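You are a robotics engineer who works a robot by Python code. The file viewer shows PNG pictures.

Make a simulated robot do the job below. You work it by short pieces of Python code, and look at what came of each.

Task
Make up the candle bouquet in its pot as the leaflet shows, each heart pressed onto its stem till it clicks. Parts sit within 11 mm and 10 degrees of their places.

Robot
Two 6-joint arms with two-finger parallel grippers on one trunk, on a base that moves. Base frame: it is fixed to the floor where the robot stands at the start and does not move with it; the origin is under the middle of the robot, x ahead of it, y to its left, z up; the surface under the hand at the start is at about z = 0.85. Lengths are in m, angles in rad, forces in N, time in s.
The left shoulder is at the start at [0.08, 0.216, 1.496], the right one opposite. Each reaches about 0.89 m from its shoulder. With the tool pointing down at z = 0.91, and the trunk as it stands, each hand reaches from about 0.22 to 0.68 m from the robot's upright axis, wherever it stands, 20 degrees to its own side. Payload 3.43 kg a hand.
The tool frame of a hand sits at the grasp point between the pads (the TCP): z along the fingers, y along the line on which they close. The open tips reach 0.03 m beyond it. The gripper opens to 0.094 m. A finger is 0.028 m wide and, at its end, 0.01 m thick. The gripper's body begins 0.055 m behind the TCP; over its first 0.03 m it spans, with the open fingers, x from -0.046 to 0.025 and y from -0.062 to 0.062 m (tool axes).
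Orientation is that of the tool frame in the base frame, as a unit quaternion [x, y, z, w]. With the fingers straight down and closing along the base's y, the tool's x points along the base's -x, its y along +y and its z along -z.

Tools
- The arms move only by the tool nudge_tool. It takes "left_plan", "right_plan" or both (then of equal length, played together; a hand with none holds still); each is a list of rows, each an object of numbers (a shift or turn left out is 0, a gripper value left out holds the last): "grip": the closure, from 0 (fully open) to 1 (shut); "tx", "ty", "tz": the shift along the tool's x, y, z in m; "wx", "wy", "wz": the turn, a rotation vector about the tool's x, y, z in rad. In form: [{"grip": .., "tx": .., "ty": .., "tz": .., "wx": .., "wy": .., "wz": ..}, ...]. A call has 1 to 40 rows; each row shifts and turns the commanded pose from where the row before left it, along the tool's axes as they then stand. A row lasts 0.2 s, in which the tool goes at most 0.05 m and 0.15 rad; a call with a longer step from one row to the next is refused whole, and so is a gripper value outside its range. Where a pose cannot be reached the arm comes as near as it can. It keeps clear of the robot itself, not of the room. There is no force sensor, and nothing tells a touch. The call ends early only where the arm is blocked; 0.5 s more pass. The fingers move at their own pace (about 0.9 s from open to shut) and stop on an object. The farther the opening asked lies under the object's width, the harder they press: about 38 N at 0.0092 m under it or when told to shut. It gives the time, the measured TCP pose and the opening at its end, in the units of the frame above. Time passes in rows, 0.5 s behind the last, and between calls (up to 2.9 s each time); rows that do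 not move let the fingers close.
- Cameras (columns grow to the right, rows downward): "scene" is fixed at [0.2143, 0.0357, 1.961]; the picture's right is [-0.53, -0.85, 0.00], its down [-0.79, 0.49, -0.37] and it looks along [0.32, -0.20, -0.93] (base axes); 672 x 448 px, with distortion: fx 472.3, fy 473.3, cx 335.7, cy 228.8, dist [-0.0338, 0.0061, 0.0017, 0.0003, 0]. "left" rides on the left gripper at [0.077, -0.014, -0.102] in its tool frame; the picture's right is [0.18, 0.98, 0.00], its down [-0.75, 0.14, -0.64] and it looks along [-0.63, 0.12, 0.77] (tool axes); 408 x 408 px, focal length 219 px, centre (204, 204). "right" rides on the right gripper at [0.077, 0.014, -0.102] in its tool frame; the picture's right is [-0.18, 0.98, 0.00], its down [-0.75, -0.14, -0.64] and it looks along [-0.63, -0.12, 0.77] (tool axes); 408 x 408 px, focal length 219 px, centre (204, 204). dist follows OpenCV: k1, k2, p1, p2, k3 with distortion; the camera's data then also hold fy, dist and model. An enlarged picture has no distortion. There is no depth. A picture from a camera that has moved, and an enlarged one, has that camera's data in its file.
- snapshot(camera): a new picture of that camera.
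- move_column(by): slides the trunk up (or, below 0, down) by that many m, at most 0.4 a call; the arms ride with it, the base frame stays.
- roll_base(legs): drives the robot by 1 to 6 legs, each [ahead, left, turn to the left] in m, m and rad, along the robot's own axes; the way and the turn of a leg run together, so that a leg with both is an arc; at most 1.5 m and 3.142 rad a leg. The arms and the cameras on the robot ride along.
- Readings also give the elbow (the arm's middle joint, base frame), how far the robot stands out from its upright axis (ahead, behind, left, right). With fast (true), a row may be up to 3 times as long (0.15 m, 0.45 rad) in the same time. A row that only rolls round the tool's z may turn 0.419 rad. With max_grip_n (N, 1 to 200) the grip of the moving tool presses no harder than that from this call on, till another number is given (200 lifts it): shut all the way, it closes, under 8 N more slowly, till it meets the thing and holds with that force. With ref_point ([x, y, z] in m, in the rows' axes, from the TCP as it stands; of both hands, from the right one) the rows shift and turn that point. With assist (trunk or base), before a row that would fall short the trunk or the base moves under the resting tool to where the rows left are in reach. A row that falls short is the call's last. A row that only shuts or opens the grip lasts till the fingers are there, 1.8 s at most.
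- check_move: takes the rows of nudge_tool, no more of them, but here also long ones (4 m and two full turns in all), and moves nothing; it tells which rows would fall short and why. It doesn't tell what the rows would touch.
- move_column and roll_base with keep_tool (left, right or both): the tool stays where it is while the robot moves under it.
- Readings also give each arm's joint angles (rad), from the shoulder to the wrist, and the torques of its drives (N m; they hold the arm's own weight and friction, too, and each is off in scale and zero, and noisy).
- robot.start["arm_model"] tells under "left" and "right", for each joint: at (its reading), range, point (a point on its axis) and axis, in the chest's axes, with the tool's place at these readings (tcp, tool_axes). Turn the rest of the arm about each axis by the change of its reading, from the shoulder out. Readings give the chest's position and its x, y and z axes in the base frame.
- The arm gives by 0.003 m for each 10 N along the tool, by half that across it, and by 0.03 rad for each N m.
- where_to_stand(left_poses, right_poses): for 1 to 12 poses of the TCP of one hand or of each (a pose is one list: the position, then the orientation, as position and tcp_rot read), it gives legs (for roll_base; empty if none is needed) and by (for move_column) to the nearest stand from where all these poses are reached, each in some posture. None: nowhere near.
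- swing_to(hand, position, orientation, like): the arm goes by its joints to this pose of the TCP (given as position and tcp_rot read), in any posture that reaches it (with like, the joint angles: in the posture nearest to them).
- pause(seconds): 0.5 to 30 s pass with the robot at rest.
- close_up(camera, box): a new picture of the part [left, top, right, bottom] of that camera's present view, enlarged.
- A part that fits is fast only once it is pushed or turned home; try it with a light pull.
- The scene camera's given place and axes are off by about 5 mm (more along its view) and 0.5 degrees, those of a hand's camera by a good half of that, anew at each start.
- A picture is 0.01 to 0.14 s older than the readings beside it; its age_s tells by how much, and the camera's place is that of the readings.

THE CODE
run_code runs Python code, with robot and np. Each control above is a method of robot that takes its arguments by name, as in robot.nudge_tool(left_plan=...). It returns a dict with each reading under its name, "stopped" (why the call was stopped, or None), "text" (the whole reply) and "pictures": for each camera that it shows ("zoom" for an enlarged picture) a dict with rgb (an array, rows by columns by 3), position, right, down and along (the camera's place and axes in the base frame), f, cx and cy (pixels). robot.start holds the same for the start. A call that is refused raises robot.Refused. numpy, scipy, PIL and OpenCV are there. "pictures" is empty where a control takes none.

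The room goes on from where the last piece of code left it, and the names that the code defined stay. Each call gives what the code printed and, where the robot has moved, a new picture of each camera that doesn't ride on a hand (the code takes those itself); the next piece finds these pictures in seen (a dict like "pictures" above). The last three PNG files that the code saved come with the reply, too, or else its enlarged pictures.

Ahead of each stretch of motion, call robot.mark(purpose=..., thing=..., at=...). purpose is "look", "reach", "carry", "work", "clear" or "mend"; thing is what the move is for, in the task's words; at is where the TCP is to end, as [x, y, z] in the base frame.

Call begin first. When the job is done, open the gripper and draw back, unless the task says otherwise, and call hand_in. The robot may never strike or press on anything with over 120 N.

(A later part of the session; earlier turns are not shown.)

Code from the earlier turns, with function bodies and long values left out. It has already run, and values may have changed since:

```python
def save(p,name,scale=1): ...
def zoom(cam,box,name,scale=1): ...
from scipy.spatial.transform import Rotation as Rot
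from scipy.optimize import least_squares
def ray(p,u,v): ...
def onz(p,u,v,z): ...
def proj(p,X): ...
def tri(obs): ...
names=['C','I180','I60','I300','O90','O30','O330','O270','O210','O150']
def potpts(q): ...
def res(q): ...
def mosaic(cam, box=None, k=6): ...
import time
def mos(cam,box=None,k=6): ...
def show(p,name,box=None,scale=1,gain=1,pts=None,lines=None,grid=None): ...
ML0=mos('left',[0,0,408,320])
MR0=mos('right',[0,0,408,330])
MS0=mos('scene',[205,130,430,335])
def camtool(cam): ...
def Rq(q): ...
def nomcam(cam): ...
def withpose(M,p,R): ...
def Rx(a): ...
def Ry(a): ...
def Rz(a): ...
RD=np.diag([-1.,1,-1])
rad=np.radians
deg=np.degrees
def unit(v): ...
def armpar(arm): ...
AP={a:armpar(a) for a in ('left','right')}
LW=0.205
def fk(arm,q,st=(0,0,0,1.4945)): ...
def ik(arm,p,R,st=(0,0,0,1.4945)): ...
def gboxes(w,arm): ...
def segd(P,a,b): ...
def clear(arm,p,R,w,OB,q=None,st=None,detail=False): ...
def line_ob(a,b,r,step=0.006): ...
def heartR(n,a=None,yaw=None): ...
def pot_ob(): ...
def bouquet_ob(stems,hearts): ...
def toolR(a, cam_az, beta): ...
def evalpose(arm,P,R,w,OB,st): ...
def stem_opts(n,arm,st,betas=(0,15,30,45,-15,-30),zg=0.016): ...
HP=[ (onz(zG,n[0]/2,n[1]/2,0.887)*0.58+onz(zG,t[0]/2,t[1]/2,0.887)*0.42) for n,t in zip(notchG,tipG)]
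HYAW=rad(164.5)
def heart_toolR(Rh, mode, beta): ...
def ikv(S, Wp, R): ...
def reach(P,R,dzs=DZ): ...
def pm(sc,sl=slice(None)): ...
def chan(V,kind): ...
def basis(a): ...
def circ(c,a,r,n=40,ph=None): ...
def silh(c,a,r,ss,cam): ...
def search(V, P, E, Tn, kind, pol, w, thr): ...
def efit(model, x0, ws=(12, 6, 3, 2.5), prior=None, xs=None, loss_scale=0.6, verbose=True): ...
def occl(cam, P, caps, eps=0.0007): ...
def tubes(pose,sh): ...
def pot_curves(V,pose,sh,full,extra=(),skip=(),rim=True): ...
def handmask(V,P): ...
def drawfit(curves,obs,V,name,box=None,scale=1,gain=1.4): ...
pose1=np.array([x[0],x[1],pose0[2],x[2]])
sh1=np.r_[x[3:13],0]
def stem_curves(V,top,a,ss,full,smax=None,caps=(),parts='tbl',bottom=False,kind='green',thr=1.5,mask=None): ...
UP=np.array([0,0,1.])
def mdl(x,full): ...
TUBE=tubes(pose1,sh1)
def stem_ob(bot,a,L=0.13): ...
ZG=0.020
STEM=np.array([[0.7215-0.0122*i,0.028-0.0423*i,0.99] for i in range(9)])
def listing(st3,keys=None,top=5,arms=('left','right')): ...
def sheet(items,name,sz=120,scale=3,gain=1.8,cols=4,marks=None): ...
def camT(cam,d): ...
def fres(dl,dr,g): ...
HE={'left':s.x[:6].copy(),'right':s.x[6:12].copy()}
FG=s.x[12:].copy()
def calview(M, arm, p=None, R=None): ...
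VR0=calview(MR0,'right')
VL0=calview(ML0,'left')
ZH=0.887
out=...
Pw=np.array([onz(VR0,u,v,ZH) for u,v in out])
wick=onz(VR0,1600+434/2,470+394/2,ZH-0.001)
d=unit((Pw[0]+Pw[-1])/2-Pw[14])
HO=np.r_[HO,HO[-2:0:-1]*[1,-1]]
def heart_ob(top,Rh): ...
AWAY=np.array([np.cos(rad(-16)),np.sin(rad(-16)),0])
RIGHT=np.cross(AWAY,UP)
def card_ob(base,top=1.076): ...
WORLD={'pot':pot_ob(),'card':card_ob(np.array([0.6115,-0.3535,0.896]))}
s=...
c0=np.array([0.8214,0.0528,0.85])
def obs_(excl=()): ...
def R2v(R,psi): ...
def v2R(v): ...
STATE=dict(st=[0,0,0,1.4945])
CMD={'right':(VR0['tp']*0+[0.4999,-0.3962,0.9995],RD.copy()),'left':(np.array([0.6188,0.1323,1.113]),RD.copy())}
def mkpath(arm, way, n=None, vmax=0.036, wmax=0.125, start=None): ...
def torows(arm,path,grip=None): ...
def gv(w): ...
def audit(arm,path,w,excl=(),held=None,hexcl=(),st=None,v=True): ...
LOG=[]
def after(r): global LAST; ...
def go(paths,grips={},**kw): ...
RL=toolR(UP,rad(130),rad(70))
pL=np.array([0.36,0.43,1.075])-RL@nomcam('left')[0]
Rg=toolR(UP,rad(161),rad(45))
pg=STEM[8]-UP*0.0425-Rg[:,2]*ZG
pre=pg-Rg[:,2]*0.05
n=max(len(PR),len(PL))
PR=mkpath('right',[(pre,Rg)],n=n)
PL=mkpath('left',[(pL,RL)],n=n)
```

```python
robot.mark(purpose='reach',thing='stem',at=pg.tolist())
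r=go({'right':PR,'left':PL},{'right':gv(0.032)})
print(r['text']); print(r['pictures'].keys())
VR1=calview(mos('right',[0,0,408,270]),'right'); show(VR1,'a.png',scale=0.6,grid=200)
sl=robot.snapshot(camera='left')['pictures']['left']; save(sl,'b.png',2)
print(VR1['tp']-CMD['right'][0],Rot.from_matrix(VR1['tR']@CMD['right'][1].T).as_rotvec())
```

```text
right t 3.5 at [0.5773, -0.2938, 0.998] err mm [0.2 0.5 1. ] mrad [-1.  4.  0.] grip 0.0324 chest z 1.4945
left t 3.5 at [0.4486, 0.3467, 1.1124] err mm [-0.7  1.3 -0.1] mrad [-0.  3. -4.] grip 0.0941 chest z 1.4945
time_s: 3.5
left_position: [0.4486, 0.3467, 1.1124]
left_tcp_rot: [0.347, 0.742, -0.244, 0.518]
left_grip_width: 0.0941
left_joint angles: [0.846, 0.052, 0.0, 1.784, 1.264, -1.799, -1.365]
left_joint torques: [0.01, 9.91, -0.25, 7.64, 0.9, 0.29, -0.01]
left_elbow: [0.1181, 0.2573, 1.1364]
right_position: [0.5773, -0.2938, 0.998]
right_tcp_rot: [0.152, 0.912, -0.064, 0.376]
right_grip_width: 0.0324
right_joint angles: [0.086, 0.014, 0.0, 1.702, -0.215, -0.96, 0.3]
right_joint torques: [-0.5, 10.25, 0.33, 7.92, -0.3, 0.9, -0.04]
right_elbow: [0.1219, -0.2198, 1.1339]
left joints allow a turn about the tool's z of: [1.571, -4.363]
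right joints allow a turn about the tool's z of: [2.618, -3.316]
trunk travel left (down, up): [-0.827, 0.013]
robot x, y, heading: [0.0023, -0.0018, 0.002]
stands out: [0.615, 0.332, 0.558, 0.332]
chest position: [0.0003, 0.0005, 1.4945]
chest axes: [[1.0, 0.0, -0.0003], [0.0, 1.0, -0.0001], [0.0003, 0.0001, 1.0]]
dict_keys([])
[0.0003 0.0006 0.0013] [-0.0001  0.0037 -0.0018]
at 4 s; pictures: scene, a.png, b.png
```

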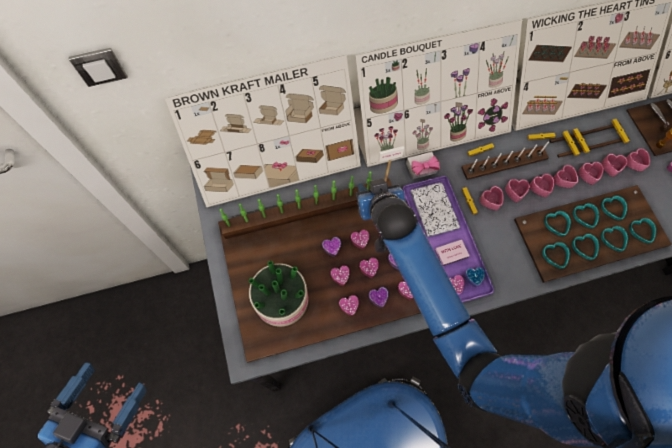

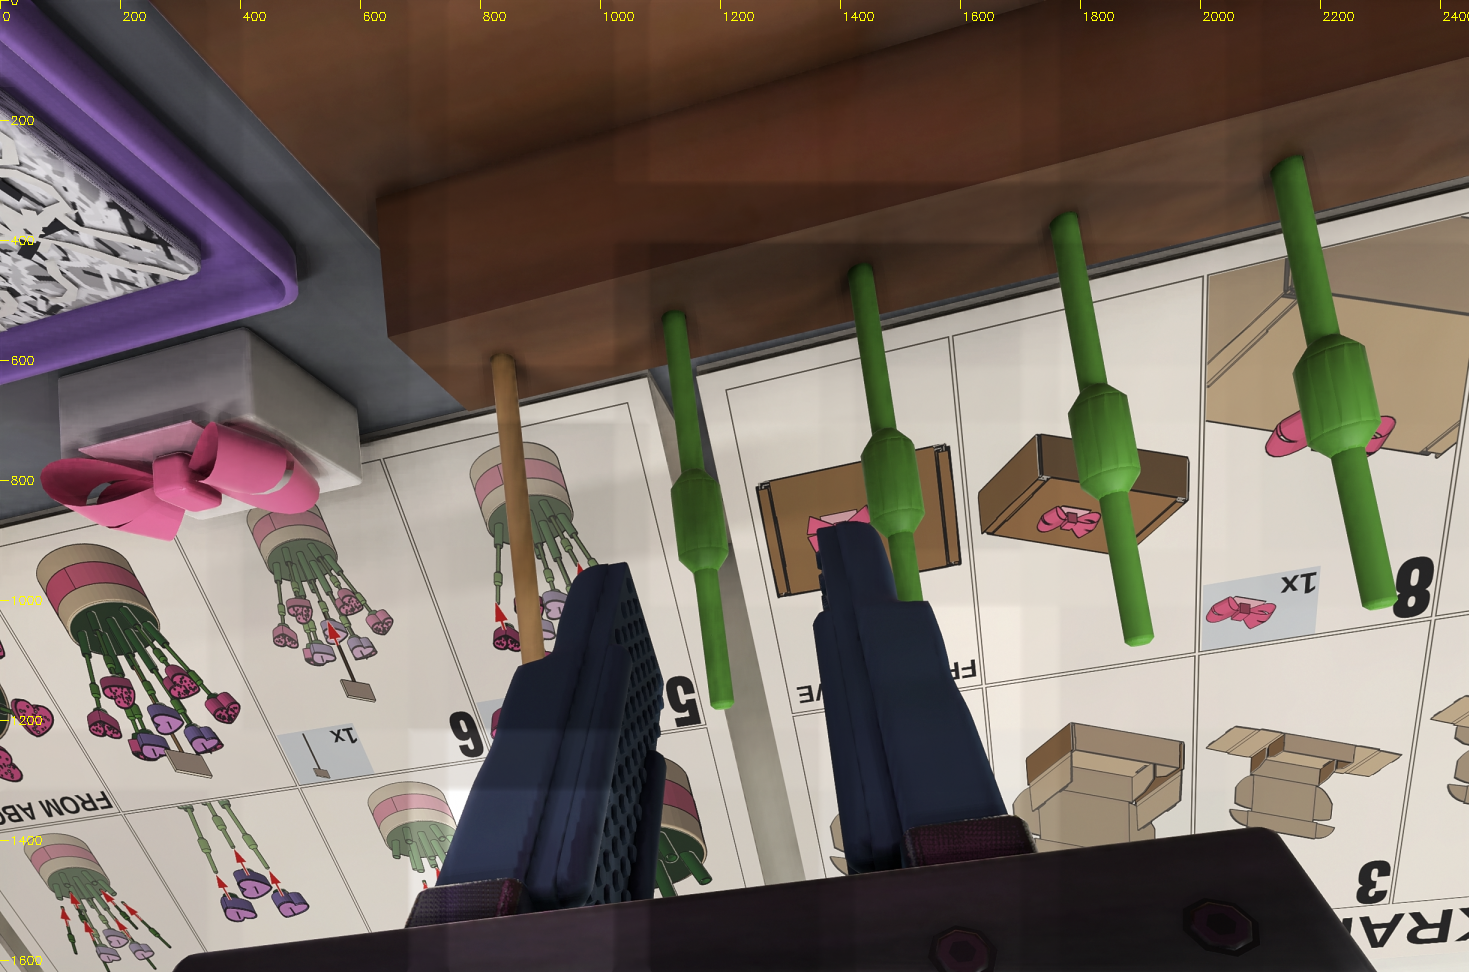

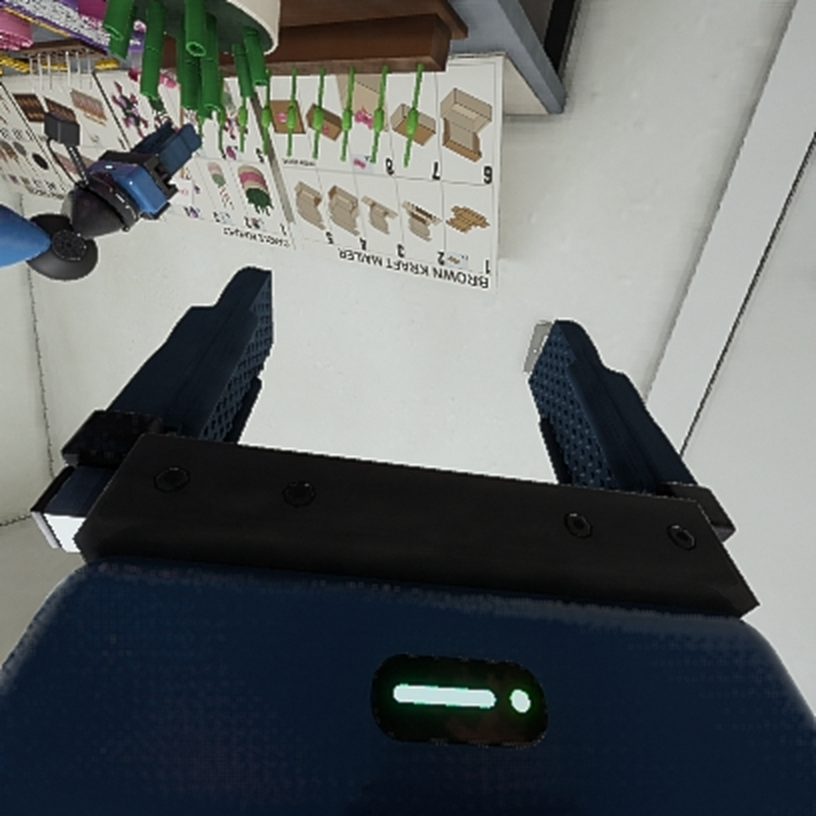

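```python
VL1=calview(mos('left',[0,0,240,150]),'left')
GW={'left':0.094,'right':0.032}
def handmask(V,P):
    # True where the sight line meets the fingers or the body of a hand
    out=np.zeros(len(P),bool)
    for arm,(tp,tR,w) in V.get('hands',{}).items():
        C,H=gboxes(w,arm)
        if V.get('arm')==arm: C,H=C[:7],H[:7]
        o=tR.T@(V['position']-tp); X=(P-tp)@tR; D=X-o; H=H+0.0008
        with np.errstate(divide='ignore',invalid='ignore'):
            t0=(C[None]-H[None]-o)/D[:,None,:]; t1=(C[None]+H[None]-o)/D[:,None,:]
        lo=np.minimum(t0,t1).max(2); hi=np.maximum(t0,t1).min(2)
        out|=((lo<hi)&(lo<1)&(hi>0)).any(1)
    return out
def view(cam,box=None,k=6):
    M=mos(cam,box,k); V=M if cam=='scene' else calview(M,cam)
    V['hands']={a:(np.array(LAST[a+'_position']),Rq(LAST[a+'_tcp_rot']),LAST[a+'_grip_width']) for a in ('left','right')}
    if cam!='scene': V['hands'][cam]=(V['tp'],V['tR'],LAST[cam+'_grip_width'])
    V['read']={k_:LAST[k_] for k_ in LAST if k_ not in ('pictures','text')}; V['cmd']=dict(CMD)
    return V
VR1['hands']={'right':(VR1['tp'],VR1['tR'],0.032)}
def boxlines(V,arm,tp,tR,w):
    L=[]
    for c,h in zip(*gboxes(w,arm)):
        K=np.array([c+h*[i,j,k] for i in(-1,1) for j in(-1,1) for k in(-1,1)])@tR.T+tp; q=proj(V,K)
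        L+=[q[[0,1,3,2,0]],q[[4,5,7,6,4]]]+[q[[i,i+4]] for i in range(4)]
    return L
show(VL1,'b.png',box=[0,250,750,880],scale=2,gain=1.3,lines=boxlines(VL1,'right',VR1['tp'],VR1['tR'],0.032),grid=100)
show(VL1,'c.png',box=[200,0,1440,560],scale=1.3,gain=1.3,grid=100)
SS=np.array([0.0027,0.0058,0.035,0.0503,0.003,0.13])
def mdl(x,full):
    out=[]
    d=np.array([np.cos(x[3]),np.sin(x[3]),0])*0.044
    for i in range(4): out+=stem_curves(VR1,x[:3]+d*i,unit([x[9],x[10],1]),[x[5],x[6],x[7],x[8],0.003,0.13],full,smax=x[4],bottom=True,thr=2)
    return out
print(proj(VR1,STEM[5:]))
s=least_squares(lambda t:(proj(VR1,np.r_[STEM[5:]+t,STEM[5:]+t-UP*0.093])-np.array([(2300,1000),(1900,1068),(1530,1125),(1205,1175),(2143,275),(1773,365),(1434,448),(1122,524)]))[[0,1,3,4,5,6,7]].ravel(),[0,0,0]); print(s.x,s.fun)
x0=np.r_[STEM[8]+s.x,rad(74),0.093,SS[:4],0,0]
x,sd,obs=efit(mdl,x0,ws=(14,8,4,3,2),prior=lambda x:(x-x0)*20,xs=np.r_[1e-3,1e-3,1e-3,0.01,np.full(5,1e-3),0.01,0.01])
print(x*1000,deg(x[3]));print(sd*1000); drawfit(mdl(x,False),obs,VR1,'a.png'); xr1=x
```

```text
[[2375.4556  992.7844]
 [1968.5155 1055.9182]
 [1598.4149 1113.3366]
 [1260.368  1165.782 ]]
[-0.0023 -0.0073 -0.0003] [ 2.1933  1.6077  1.615  -4.1259 -1.1427 -2.6654  0.3838  0.2364 -0.8296  1.3225 -1.4469  1.6557 -1.3374  2.1855]
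n 500 median 0.29 inl 0.98
[ 622.3339 -318.0618  991.0697 1294.5514   94.2083    2.6929    5.8176   35.7889   51.1953    1.2269   -2.521 ] 74.17233088478358
[0.0751 0.0223 0.0456 0.4801 0.0614 0.0057 0.0215 0.0954 0.086  0.8393 0.2189]
at 4 s; pictures: b.png, c.png, a.png
```

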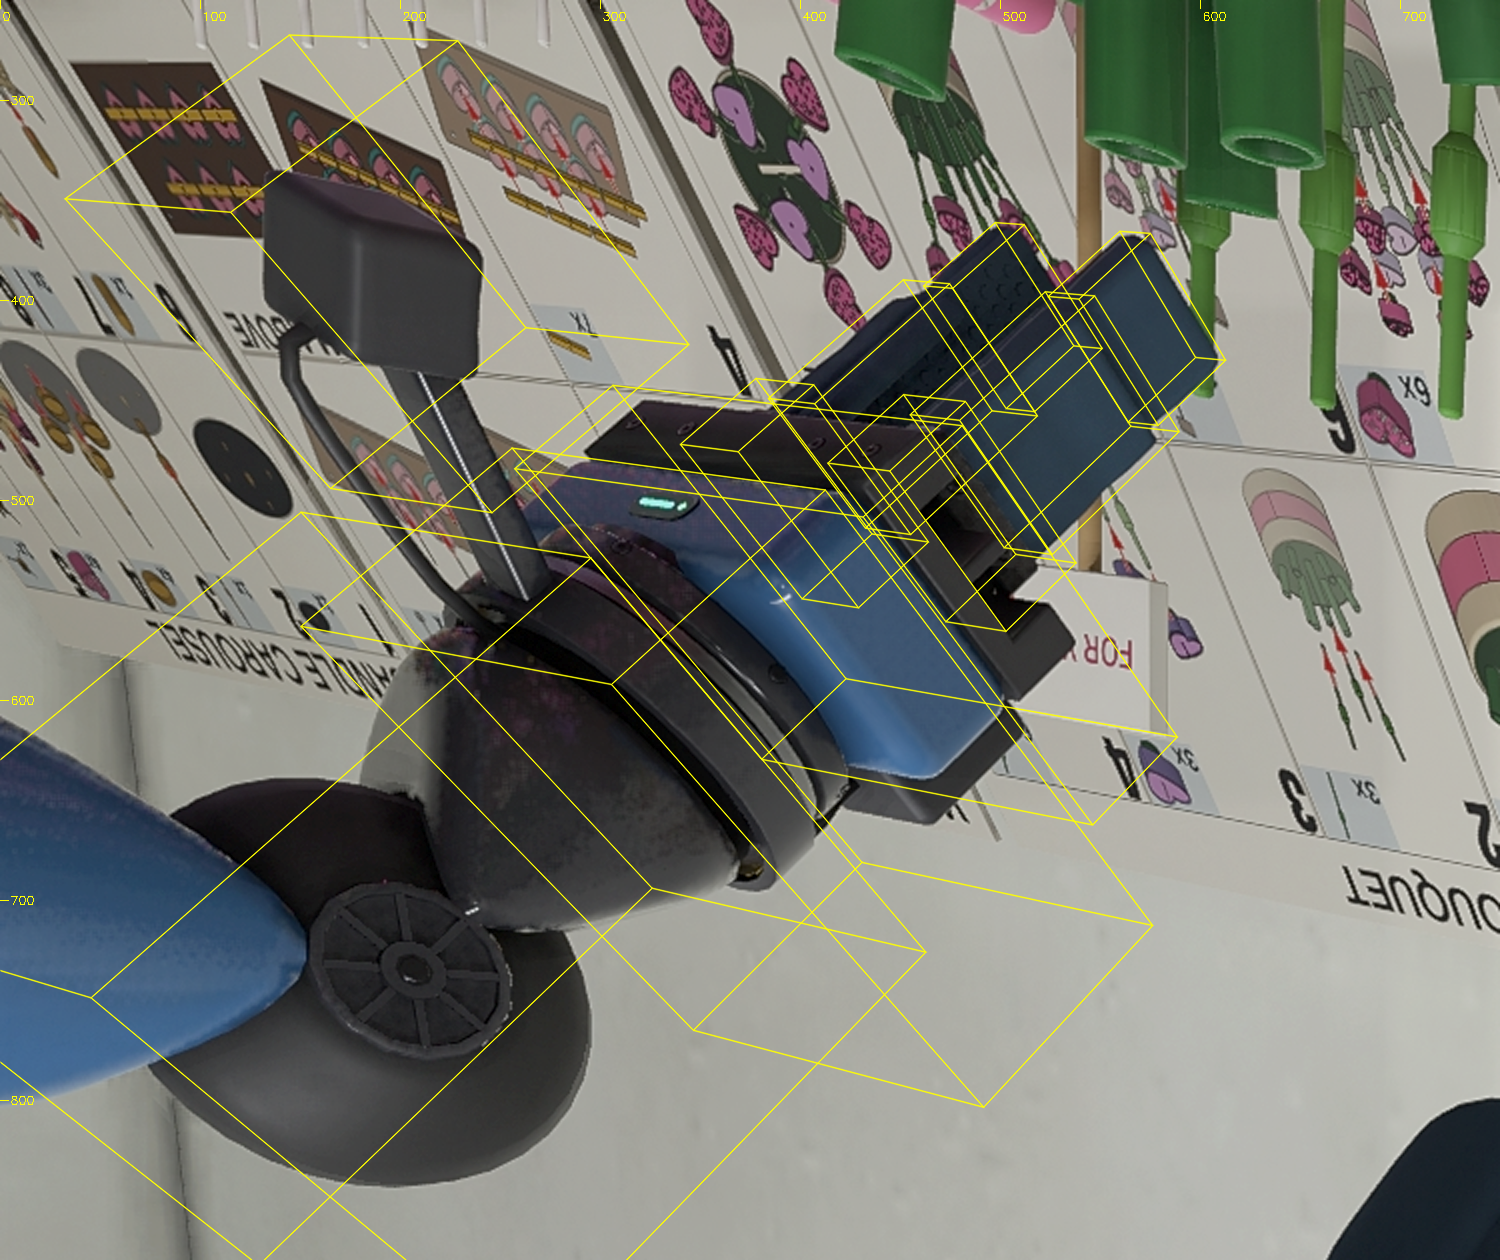

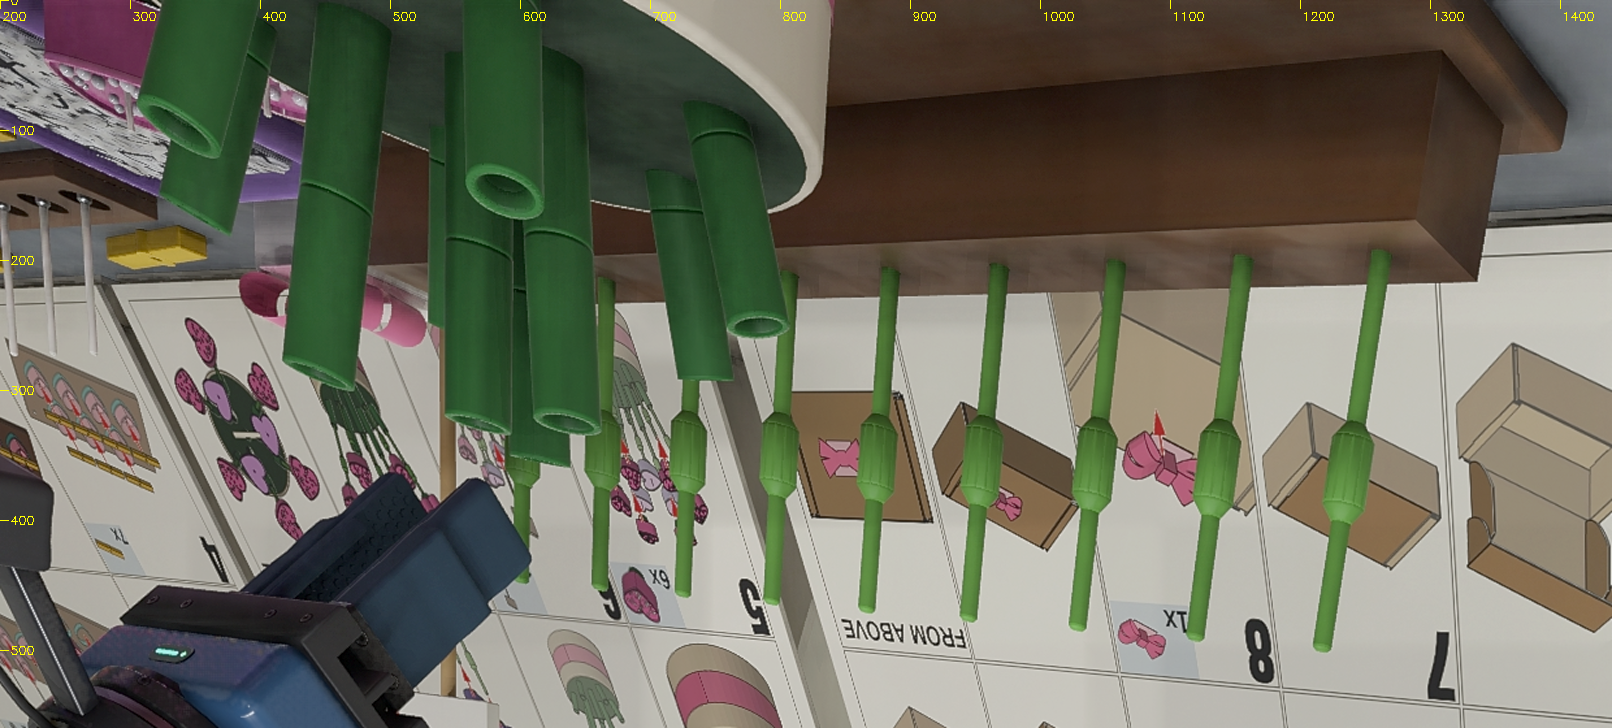

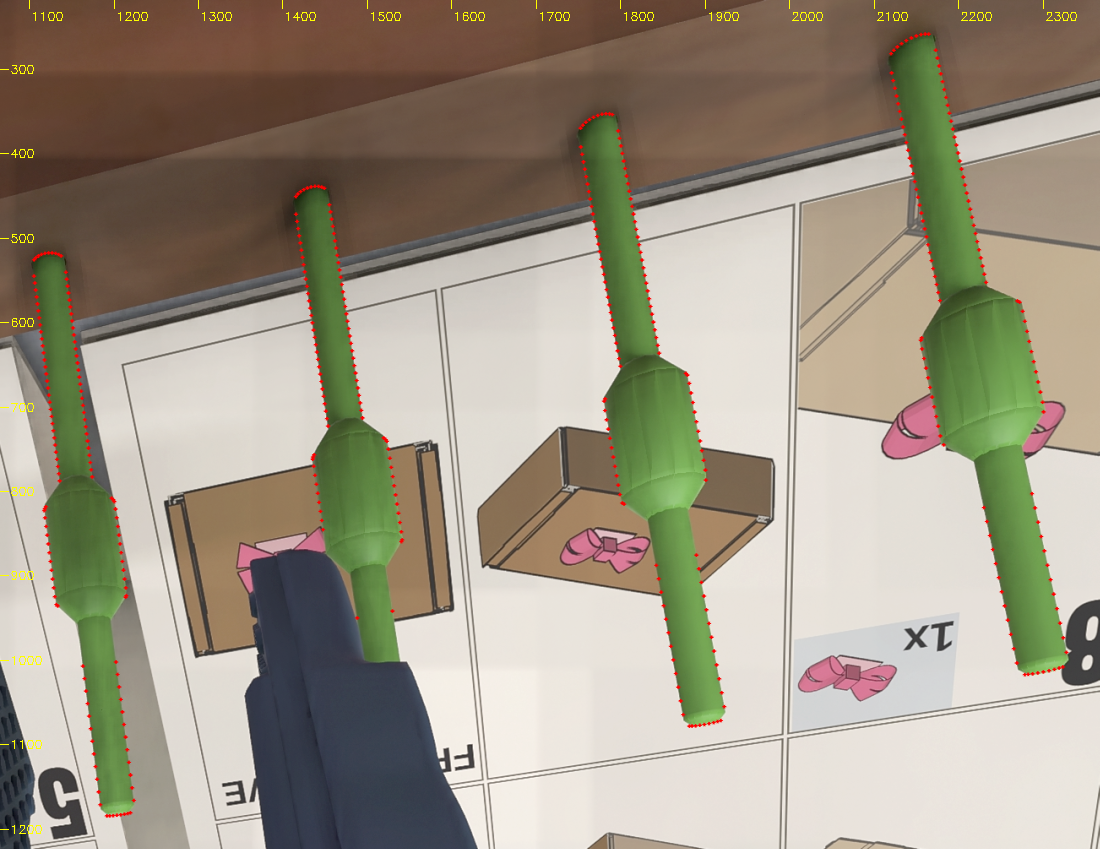

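```python
def gboxes(w,arm):
    B=[]
    for s in (-1,1):
        B+=[([0,s*(w/2+0.005),0.0175],[0.014,0.005,0.0125]),([0,s*(w/2+0.008),-0.0175],[0.015,0.008,0.0225]),([0,s*(w/2+0.009),-0.05],[0.018,0.010,0.012])]
    B+=[([-0.001,0,-0.080],[0.026,0.055,0.025]),([-0.036,0,-0.085],[0.012,0.032,0.028]),([0,0,-0.135],[0.046,0.046,0.03]),([0,0,-0.205],[0.047,0.047,0.047])]
    B+=[([0.086,-AP[arm]['s']*0.016,-0.113],[0.023,0.022,0.023]),([0.058,-AP[arm]['s']*0.01,-0.125],[0.02,0.012,0.02])]
    return np.array([b[0] for b in B]),np.array([b[1] for b in B])
def pert(V,d,he=None):
    arm=V['arm']; tp=V['tp']+d[:3]; tR=Rot.from_rotvec(d[3:6]).as_matrix()@V['tR']; pc,Rc=camT(arm,HE[arm] if he is None else he)
    V.setdefault('_ch',{}); o=withpose(V,tp+tR@pc,tR@Rc); o['tp']=tp;o['tR']=tR; return o
def pertS(V,d):
    V.setdefault('_ch',{}); Rc=np.c_[V['right'],V['down'],V['along']]; return withpose(V,V['position']+d[:3],Rot.from_rotvec(d[3:6]).as_matrix()@Rc)
def rack_curves(V,rk,ss,idx,full,caps=()):
    d=np.array([np.cos(rk[3]),np.sin(rk[3]),0])*rk[4]; out=[]
    for i in idx: out+=stem_curves(V,rk[:3]+d*(8-i),UP,ss,full,smax=rk[5],bottom=True,caps=caps)
    return out
def potcaps(pose,sh): return [(T-a*(T[2]-pose[2])/a[2],T,sh[7]+0.0008) for T,a in tubes(pose,sh).values()]
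rk0=np.r_[xr1[:4],0.044,0.0942]; SS=np.array([0.0027,0.0058,0.0358,0.0512,0.0035,0.13])
VL0['hands']={'left':(VL0['tp'],VL0['tR'],0.094)}; VL1['hands']={'right':(VR1['tp'],VR1['tR'],0.032)}
def f1(x,full): return rack_curves(pert(VL1,x),rk0,SS,range(6),full,potcaps(pose1,sh1))
dL1,sd,obs=efit(f1,np.zeros(6),ws=(20,10,5,3),prior=lambda x:x/np.r_[[0.001]*3,[0.003]*3],xs=1e-3); print(dL1*1000)
def f2(x,full): return rack_curves(pert(VL0,x),rk0,SS,(1,2,3),full)
dL0,sd,obs=efit(f2,np.zeros(6),ws=(20,10,5,3),prior=lambda x:x/np.r_[[0.001]*3,[0.003]*3],xs=1e-3); print(dL0*1000)
W=pert(VL1,dL1); TB=tubes(pose1,sh1)
print({n:proj(W,TB[n][0]).round() for n in names})
mL1={'O150':(783,250),'O210':(588,143),'O270':(338,96),'I300':(446,286),'I180':(636,323),'C':(568,322)}
s=least_squares(lambda x:np.r_[(np.array([proj(W,tubes(pose1+np.r_[x,0],sh1)[n][0])-mL1[n] for n in mL1])).ravel(),(proj(pert(VL0,dL0),tubes(pose1+np.r_[x,0],sh1)['O90'][0])-(278,28))*0.5],np.zeros(3)); print(s.x,s.fun.round(1))
pose2=pose1+np.r_[s.x,0]
```

```text
n 704 median 0.36 inl 1.0
[ 0.6437 -6.1225  0.2049  2.1733 -1.0488  0.0534]
n 402 median 0.23 inl 0.99
[ 1.7513 -4.1954 -1.9777  2.6203 -0.0309 -2.5807]
{'C': array([590., 350.]), 'I180': array([661., 351.]), 'I60': array([636., 377.]), 'I300': array([468., 314.]), 'O90': array([763., 312.]), 'O30': array([571., 274.]), 'O330': array([372., 188.]), 'O270': array([365., 124.]), 'O210': array([617., 175.]), 'O150': array([807., 274.])}
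[-0.0028 -0.0079 -0.0058] [ 1.1 -2.7  3.3  1.4  1.8 -2.2 -0.1  0.2  1.8  0.7  0.4  1.7 -2.  -6.6]
at 4 s; pictures: none, as the robot has not moved
```

```python
t=time.time()
dS,sd,obs=efit(lambda x,full:rack_curves(pertS(MS0,x),rk0,SS,range(9),full),[0,-0.005,0,0,0,0],ws=(20,10,5,3),prior=lambda x:x/np.r_[[0.005]*3,[0.009]*3],xs=1e-3); print(dS*1000)
def unpack(x): return dict(rk=x[0:6],ss=np.r_[x[6:10],0.0035,0.13],hl=x[10:16],hr=x[16:22],dR1=x[22:28],dL1=x[28:34],dL0=x[34:40],dS=x[40:46])
def mdl(x,full):
    u=unpack(x)
    return (rack_curves(pert(VR1,u['dR1'],u['hr']),u['rk'],u['ss'],(5,6,7,8),full)+rack_curves(pert(VL1,u['dL1'],u['hl']),u['rk'],u['ss'],(0,2,5),full,potcaps(pose2,sh1))
       +rack_curves(pert(VL0,u['dL0'],u['hl']),u['rk'],u['ss'],(1,3),full)+rack_curves(pertS(MS0,u['dS']),u['rk'],u['ss'],(0,4,8),full))
PS=np.r_[[0.0007]*3,[0.002]*3]
def prior(x):
    u=unpack(x); return np.r_[fres(u['hl'],u['hr'],FG),u['dR1']/PS,u['dL1']/PS,u['dL0']/PS,u['dS']/np.r_[[0.006]*3,[0.009]*3]]
x0=np.r_[rk0,SS[:4],HE['left'],HE['right'],np.zeros(6),dL1,dL0,dS]
def efit2(model,x0,ws,prior,xs,wt=1.0,nfev=15):
    # like efit, but only the edge residuals are made robust
    x=np.array(x0,float)
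    for w in ws:
        obs=[]
        for (V,P,E,Tn,kind,pol,thr,vis) in model(x,True):
            m,n,ok=search(V,P,E,Tn,kind,pol,w,thr); obs.append((m,n,ok&vis))
        c=max(0.7,w/4)
        def res(x):
            r=np.concatenate([((proj(c_[0],c_[1])-m)*n).sum(1)[ok] for c_,(m,n,ok) in zip(model(x,False),obs)])
            return np.r_[wt*np.sign(r)*c*np.sqrt(np.log1p((r/c)**2)),prior(x)]
        s=least_squares(res,x,x_scale=xs,max_nfev=nfev,ftol=1e-5); x=s.x
    n=sum(o[2].sum() for o in obs); r=s.fun[:n]/wt
    try: sd=np.sqrt(np.diag(np.linalg.inv(s.jac.T@s.jac)))
    except Exception: sd=x*np.nan
    print('n',n,'of',sum(len(o[2]) for o in obs),'median',np.median(np.abs(r)).round(2),'inl',(np.abs(r)<0.9).mean().round(2))
    return x,sd,obs
xb,sd,obs=efit2(mdl,x0,(3,),prior,1e-3,wt=0.7,nfev=10)
for k,v in unpack(xb).items(): print(k,v*1000,(unpack(sd)[k]*1000).round(2))
print(time.time()-t)
```

```text
n 1238 median 0.19 inl 1.0
[ 1.1018 -1.9    -7.8728 -6.5283  1.5324  2.0415]
n 1503 of 3024 median 0.23 inl 0.99
rk [ 623.5748 -318.5577  990.7844 1296.3875   44.4265   95.0779] [0.62 0.72 0.51 1.28 0.07 0.15]
ss [  2.7132   5.8463  36.0459  51.5472   3.5    130.    ] [  0.01   0.02   0.12   0.16   3.5  130.  ]
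hl [ 0.2585 -1.2304 -3.5046  0.1723 -3.0682  4.4107] [0.06 0.08 0.05 0.63 0.88 0.86]
hr [-1.2502  0.5362  3.4321  1.3333  2.2595  2.1005] [0.05 0.08 0.05 0.59 0.91 0.9 ]
dR1 [-0.4009  0.2687  0.0083 -2.1829 -0.8123  0.5205] [0.54 0.63 0.5  0.64 1.18 1.41]
dL1 [-0.3471 -0.0161  0.0924  1.3227 -0.7258 -0.187 ] [0.6  0.61 0.55 1.04 1.28 1.17]
dL0 [ 0.7964 -0.2536 -0.1124  1.3898 -1.1074  0.3595] [0.53 0.45 0.51 1.11 1.3  1.37]
dS [-3.4194 -0.1359  1.012  -6.2326  0.498   4.1327] [2.06 1.5  1.64 1.17 1.88 1.42]
17.799052953720093
at 4 s; pictures: none, as the robot has not moved
```

```python
U=unpack(xb); HE['left']=U['hl'].copy(); HE['right']=U['hr'].copy(); RK=U['rk'].copy(); SS=U['ss'].copy(); DS=U['dS'].copy()
VS0=pertS(MS0,DS); WL1=pert(VL1,U['dL1']); WL0=pert(VL0,U['dL0']); WR1=pert(VR1,U['dR1'])
STEM=np.array([RK[:3]+np.array([np.cos(RK[3]),np.sin(RK[3]),0])*RK[4]*(8-i) for i in range(9)]); print(STEM)
s=least_squares(lambda x:np.r_[np.array([proj(WL1,tubes(x,sh1)[n][0])-mL1[n] for n in mL1]).ravel(),np.array([proj(VS0,tubes(x,sh1)[n][0])-proj(MS0,tubes(pose1,sh1)[n][0]) for n in names]).ravel()],pose2); print(s.x,s.fun.round(1))
def mdl(x,full): return pot_curves(pertS(VS0,x[15:21]),x[:4],x[4:15],full)+pot_curves(pert(WL1,x[21:27]),x[:4],x[4:15],full,rim=False)+pot_curves(pert(WL0,x[27:33]),x[:4],x[4:15],full)
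x0=np.r_[s.x,sh1,np.zeros(18)]
xp,sd,obs=efit2(mdl,x0,(8,3),lambda x:np.r_[x[14]*1e5,x[15:21]/np.r_[[0.0006]*3,[0.0005]*3],x[21:27]/np.r_[[0.0004]*3,[0.0008]*3],x[27:33]/np.r_[[0.0005]*3,[0.001]*3]],1e-3,wt=0.7,nfev=8)
print(xp*1000,deg(xp[[3,6,9]])); POT=xp[:4].copy(); SH=xp[4:15].copy()
drawfit(mdl(xp,False),obs,WL1,'a.png')
```

```text
[[ 0.7199  0.0236  0.9908]
 [ 0.7078 -0.0192  0.9908]
 [ 0.6958 -0.062   0.9908]
 [ 0.6838 -0.1047  0.9908]
 [ 0.6717 -0.1475  0.9908]
 [ 0.6597 -0.1903  0.9908]
 [ 0.6477 -0.233   0.9908]
 [ 0.6356 -0.2758  0.9908]
 [ 0.6236 -0.3186  0.9908]]
[ 0.5014  0.002   0.94   -1.8391] [-0.1 -2.7  1.5  2.4  4.2  0.5  2.4  0.9  1.5  0.4  1.8  1.8  1.8  1.7  2.4  2.   1.   2.1  1.8  0.9  0.3  3.  -0.3  1.9  0.5  0.5  2.2  0.3  2.8  1.5  1.8
  2.9]
n 1491 of 3000 median 0.27 inl 0.94
[  501.0115     2.5324   940.924  -1845.0938    28.1722    59.662    120.5985    56.0453    33.6187   296.9464    60.1354     6.0519     4.6165    60.6118
     0.        -0.7068     0.2148     0.1724     0.1115     0.2197     0.3958     0.4359    -0.2068     0.0571    -0.1494    -0.1103    -0.2481    -0.1888
     0.1759    -0.2074     0.5035    -0.0598    -0.401 ] [-105.7161    6.9098   17.0138]
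at 4 s; pictures: a.png
```

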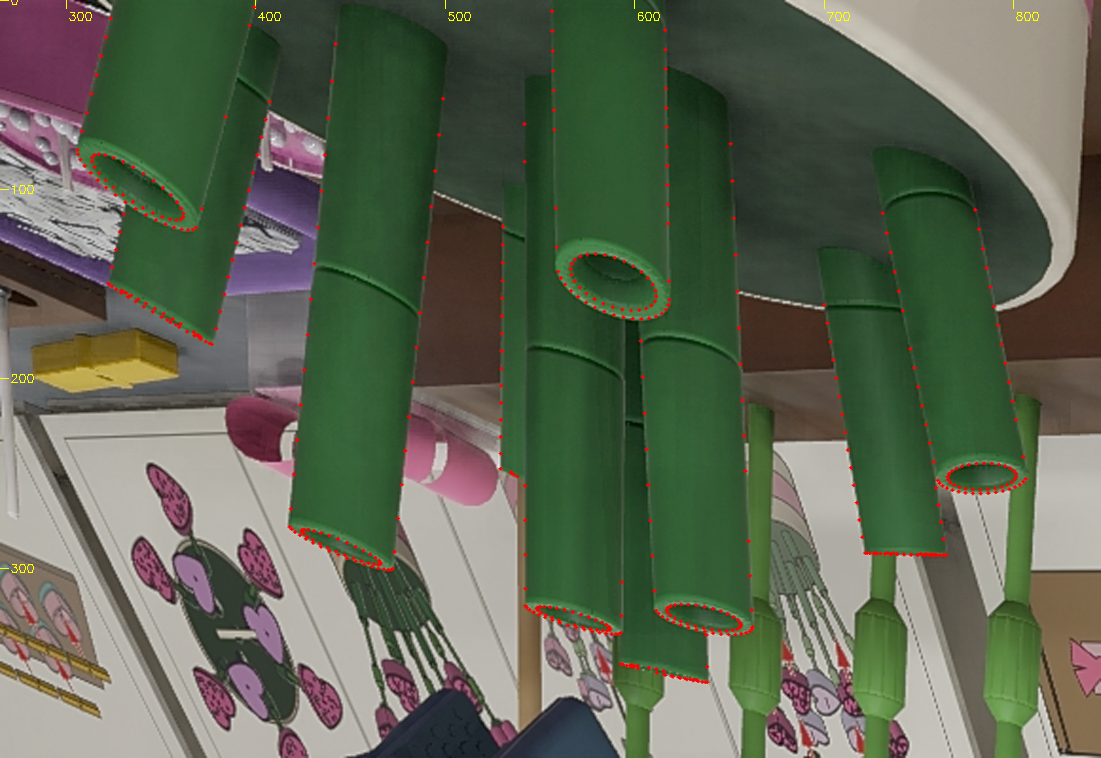

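```python
TUBE=tubes(POT,SH); YAW=POT[3]
def pot_ob():
    O=[line_ob(T-a*(T[2]-POT[2])/a[2],T,0.0061) for T,a in TUBE.values()]
    O.append(np.array([[POT[0]+0.063*np.cos(t),POT[1]+0.063*np.sin(t),z,0.003] for t in np.linspace(0,6.28,50) for z in (POT[2],POT[2]-0.02,0.90)])); return np.concatenate(O)
def stem_ob(top,a,L=0.13): return np.r_[line_ob(top-a*L,top,0.0027),line_ob(top-a*0.0515,top-a*0.036,0.006)]
WORLD['pot']=pot_ob()
for i,s_ in enumerate(STEM): WORLD['rs%d'%i]=stem_ob(s_,UP)
CARD=RK[:3]-np.array([np.cos(RK[3]),np.sin(RK[3]),0])*RK[4]; CARD[2]=RK[2]-RK[5]
WORLD['card']=card_ob(CARD)
SB=0.0438; ZG=0.019
def relcmd(arm,V,ptrue,Rtrue=None):
    # command that takes the hand from its true pose in view V to the wanted true pose
    pc,Rc=V['cmd'][arm] if 'cmd' in V else CMD[arm]
    return pc+(ptrue-V['tp']),(Rc if Rtrue is None else Rtrue@V['tR'].T@Rc)
pg=STEM[8]-UP*SB-WR1['tR'][:,2]*ZG; pc,Rc=relcmd('right',WR1,pg); print(Rc.T@(pc-CMD['right'][0]))
mid=pc-Rc[:,2]*0.025
P=mkpath('right',[(mid,Rc,0.012),(pc,Rc,0,0.015)]); audit('right',P,0.032,excl=['rs8'])
P2=P+[P[-1]]
robot.mark(purpose='reach',thing='stem',at=pc.tolist())
r=go({'right':P2},{'right':[gv(0.032)]*len(P)+[1.0]},max_grip_n=20)
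VR2=view('right',[130,30,280,260]); show(VR2,'a.png',gain=1.3,grid=100)
```

```text
[-0.0007 -0.0086  0.0543]
right: 4 rows, margin 0.56 at 3 (end 0.56), clear 8 mm rs7 at 3, joint step 0.09
right t 6.5 at [0.611, -0.3144, 0.9597] err mm [-0.1  0.6  0.6] mrad [-1.  4.  0.] grip 0.0106 chest z 1.4945
at 6 s; pictures: scene, a.png
```

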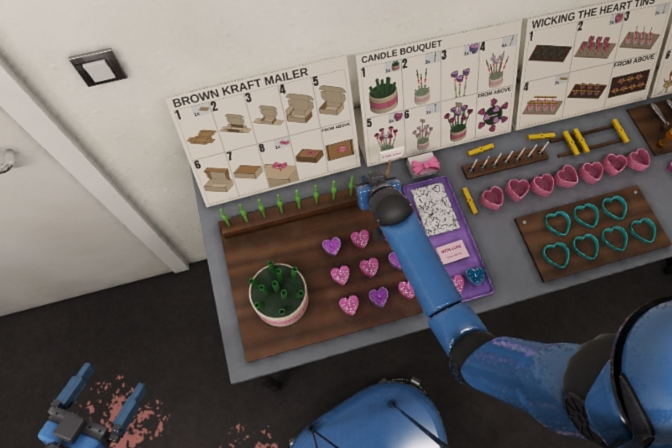

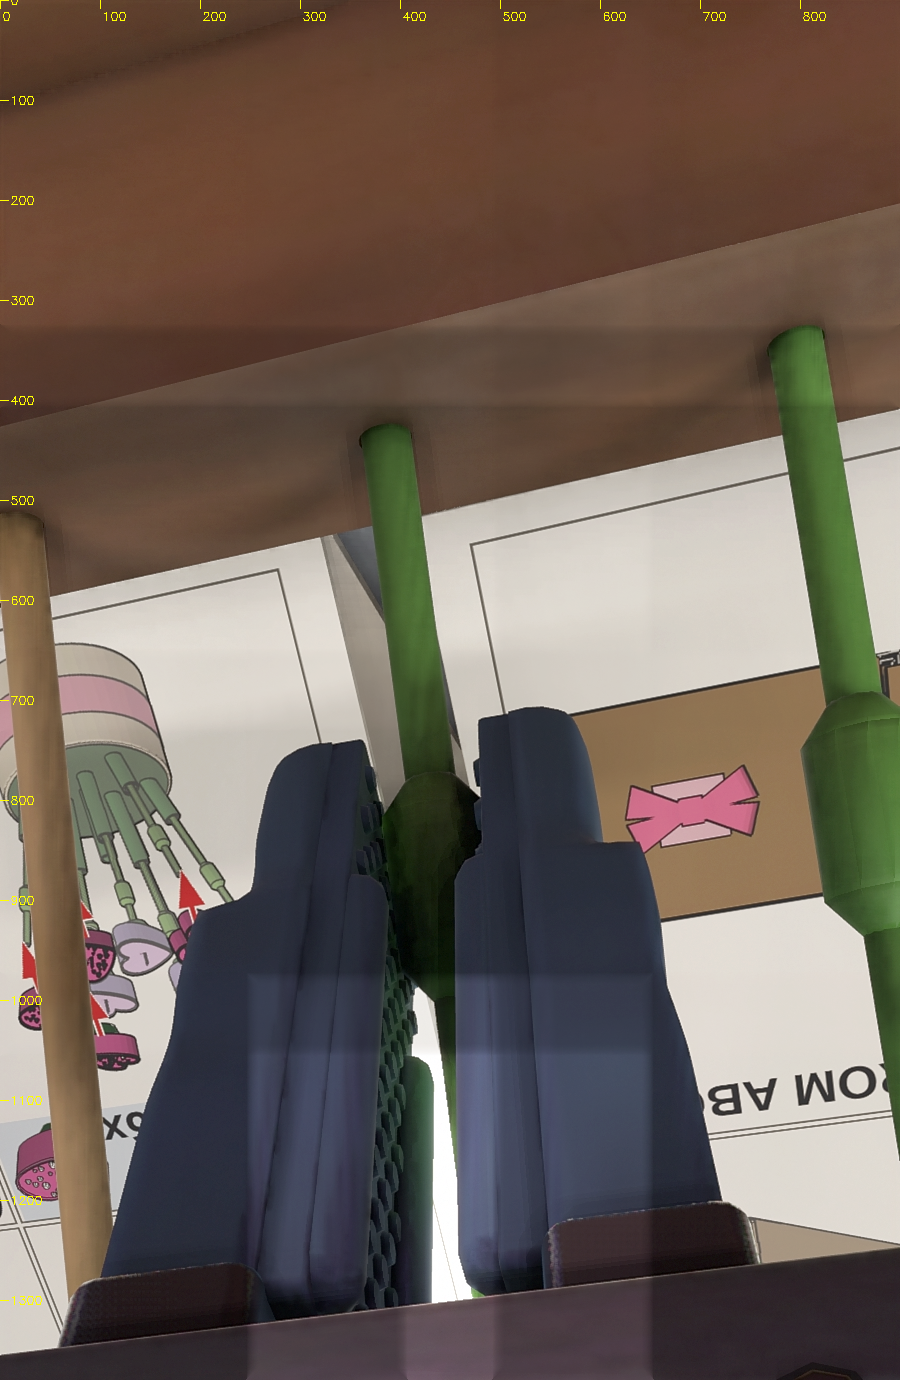

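```python
def held_stem(beta):
    a_t=-np.array([np.sin(beta),0,np.cos(beta)]); return np.array([0,0,ZG])+a_t*SB,a_t
top_t,a_t=held_stem(rad(45))
def stem_pose(n,az,beta,h,L,top_t=None,a_t=None):
    # TCP pose with the stem's foot h above the mouth of tube n
    T,a=TUBE[n]; R=toolR(a,az,beta)
    if top_t is None: top_t,a_t=held_stem(beta)
    else:
        v=R@a_t; ax=np.cross(v,a); R=Rot.from_rotvec(ax).as_matrix()@R
    return T+a*h-R@(top_t-a_t*L),R
p1,R1=stem_pose('I180',rad(195),rad(45),0.012,0.135)
p0,R0=CMD['right']
way=[(p0+UP*0.065,R0,0.02,0.02),(p1+[0.02,-0.07,0.015],R1,0.06),(p1,R1)]
P=mkpath('right',way); audit('right',P,0.012,excl=['rs8'],held=stem_ob(top_t,a_t,0.135),hexcl=['rack'])
print(np.array([p for p,_ in P]))
robot.mark(purpose='carry',thing='stem',at=p1.tolist())
r=go({'right':P}); del WORLD['rs8']
VR3=view('right',[70,0,340,200]); show(VR3,'a.png',gain=1.3,grid=100)
VL3=view('left',[30,0,160,130]); show(VL3,'b.png',gain=1.3,scale=1.5,grid=100)
```

```text
right: 16 rows, margin 0.48 at 11 (end 0.54), clear 5 mm card at 3, joint step 0.09, held 3 mm pot at 15
[[ 0.6111 -0.315   0.9673]
 [ 0.6111 -0.315   0.9858]
 [ 0.6111 -0.315   1.0054]
 [ 0.6074 -0.3036  1.0277]
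 [ 0.5974 -0.2726  1.0403]
 [ 0.5873 -0.2411  1.0522]
 [ 0.5771 -0.2095  1.0642]
 [ 0.567  -0.178   1.0761]
 [ 0.5569 -0.1465  1.0881]
 [ 0.5467 -0.115   1.1   ]
 [ 0.5366 -0.0835  1.112 ]
 [ 0.5264 -0.0514  1.122 ]
 [ 0.5162 -0.0181  1.1267]
 [ 0.5072  0.0127  1.123 ]
 [ 0.5017  0.0321  1.1188]
 [ 0.4995  0.0398  1.1172]]
right t 10.0 at [0.498, 0.0402, 1.1166] err mm [-1.5  0.4 -0.6] mrad [2. 0. 0.] grip 0.0106 chest z 1.4945
at 10 s; pictures: scene, a.png, b.png
```

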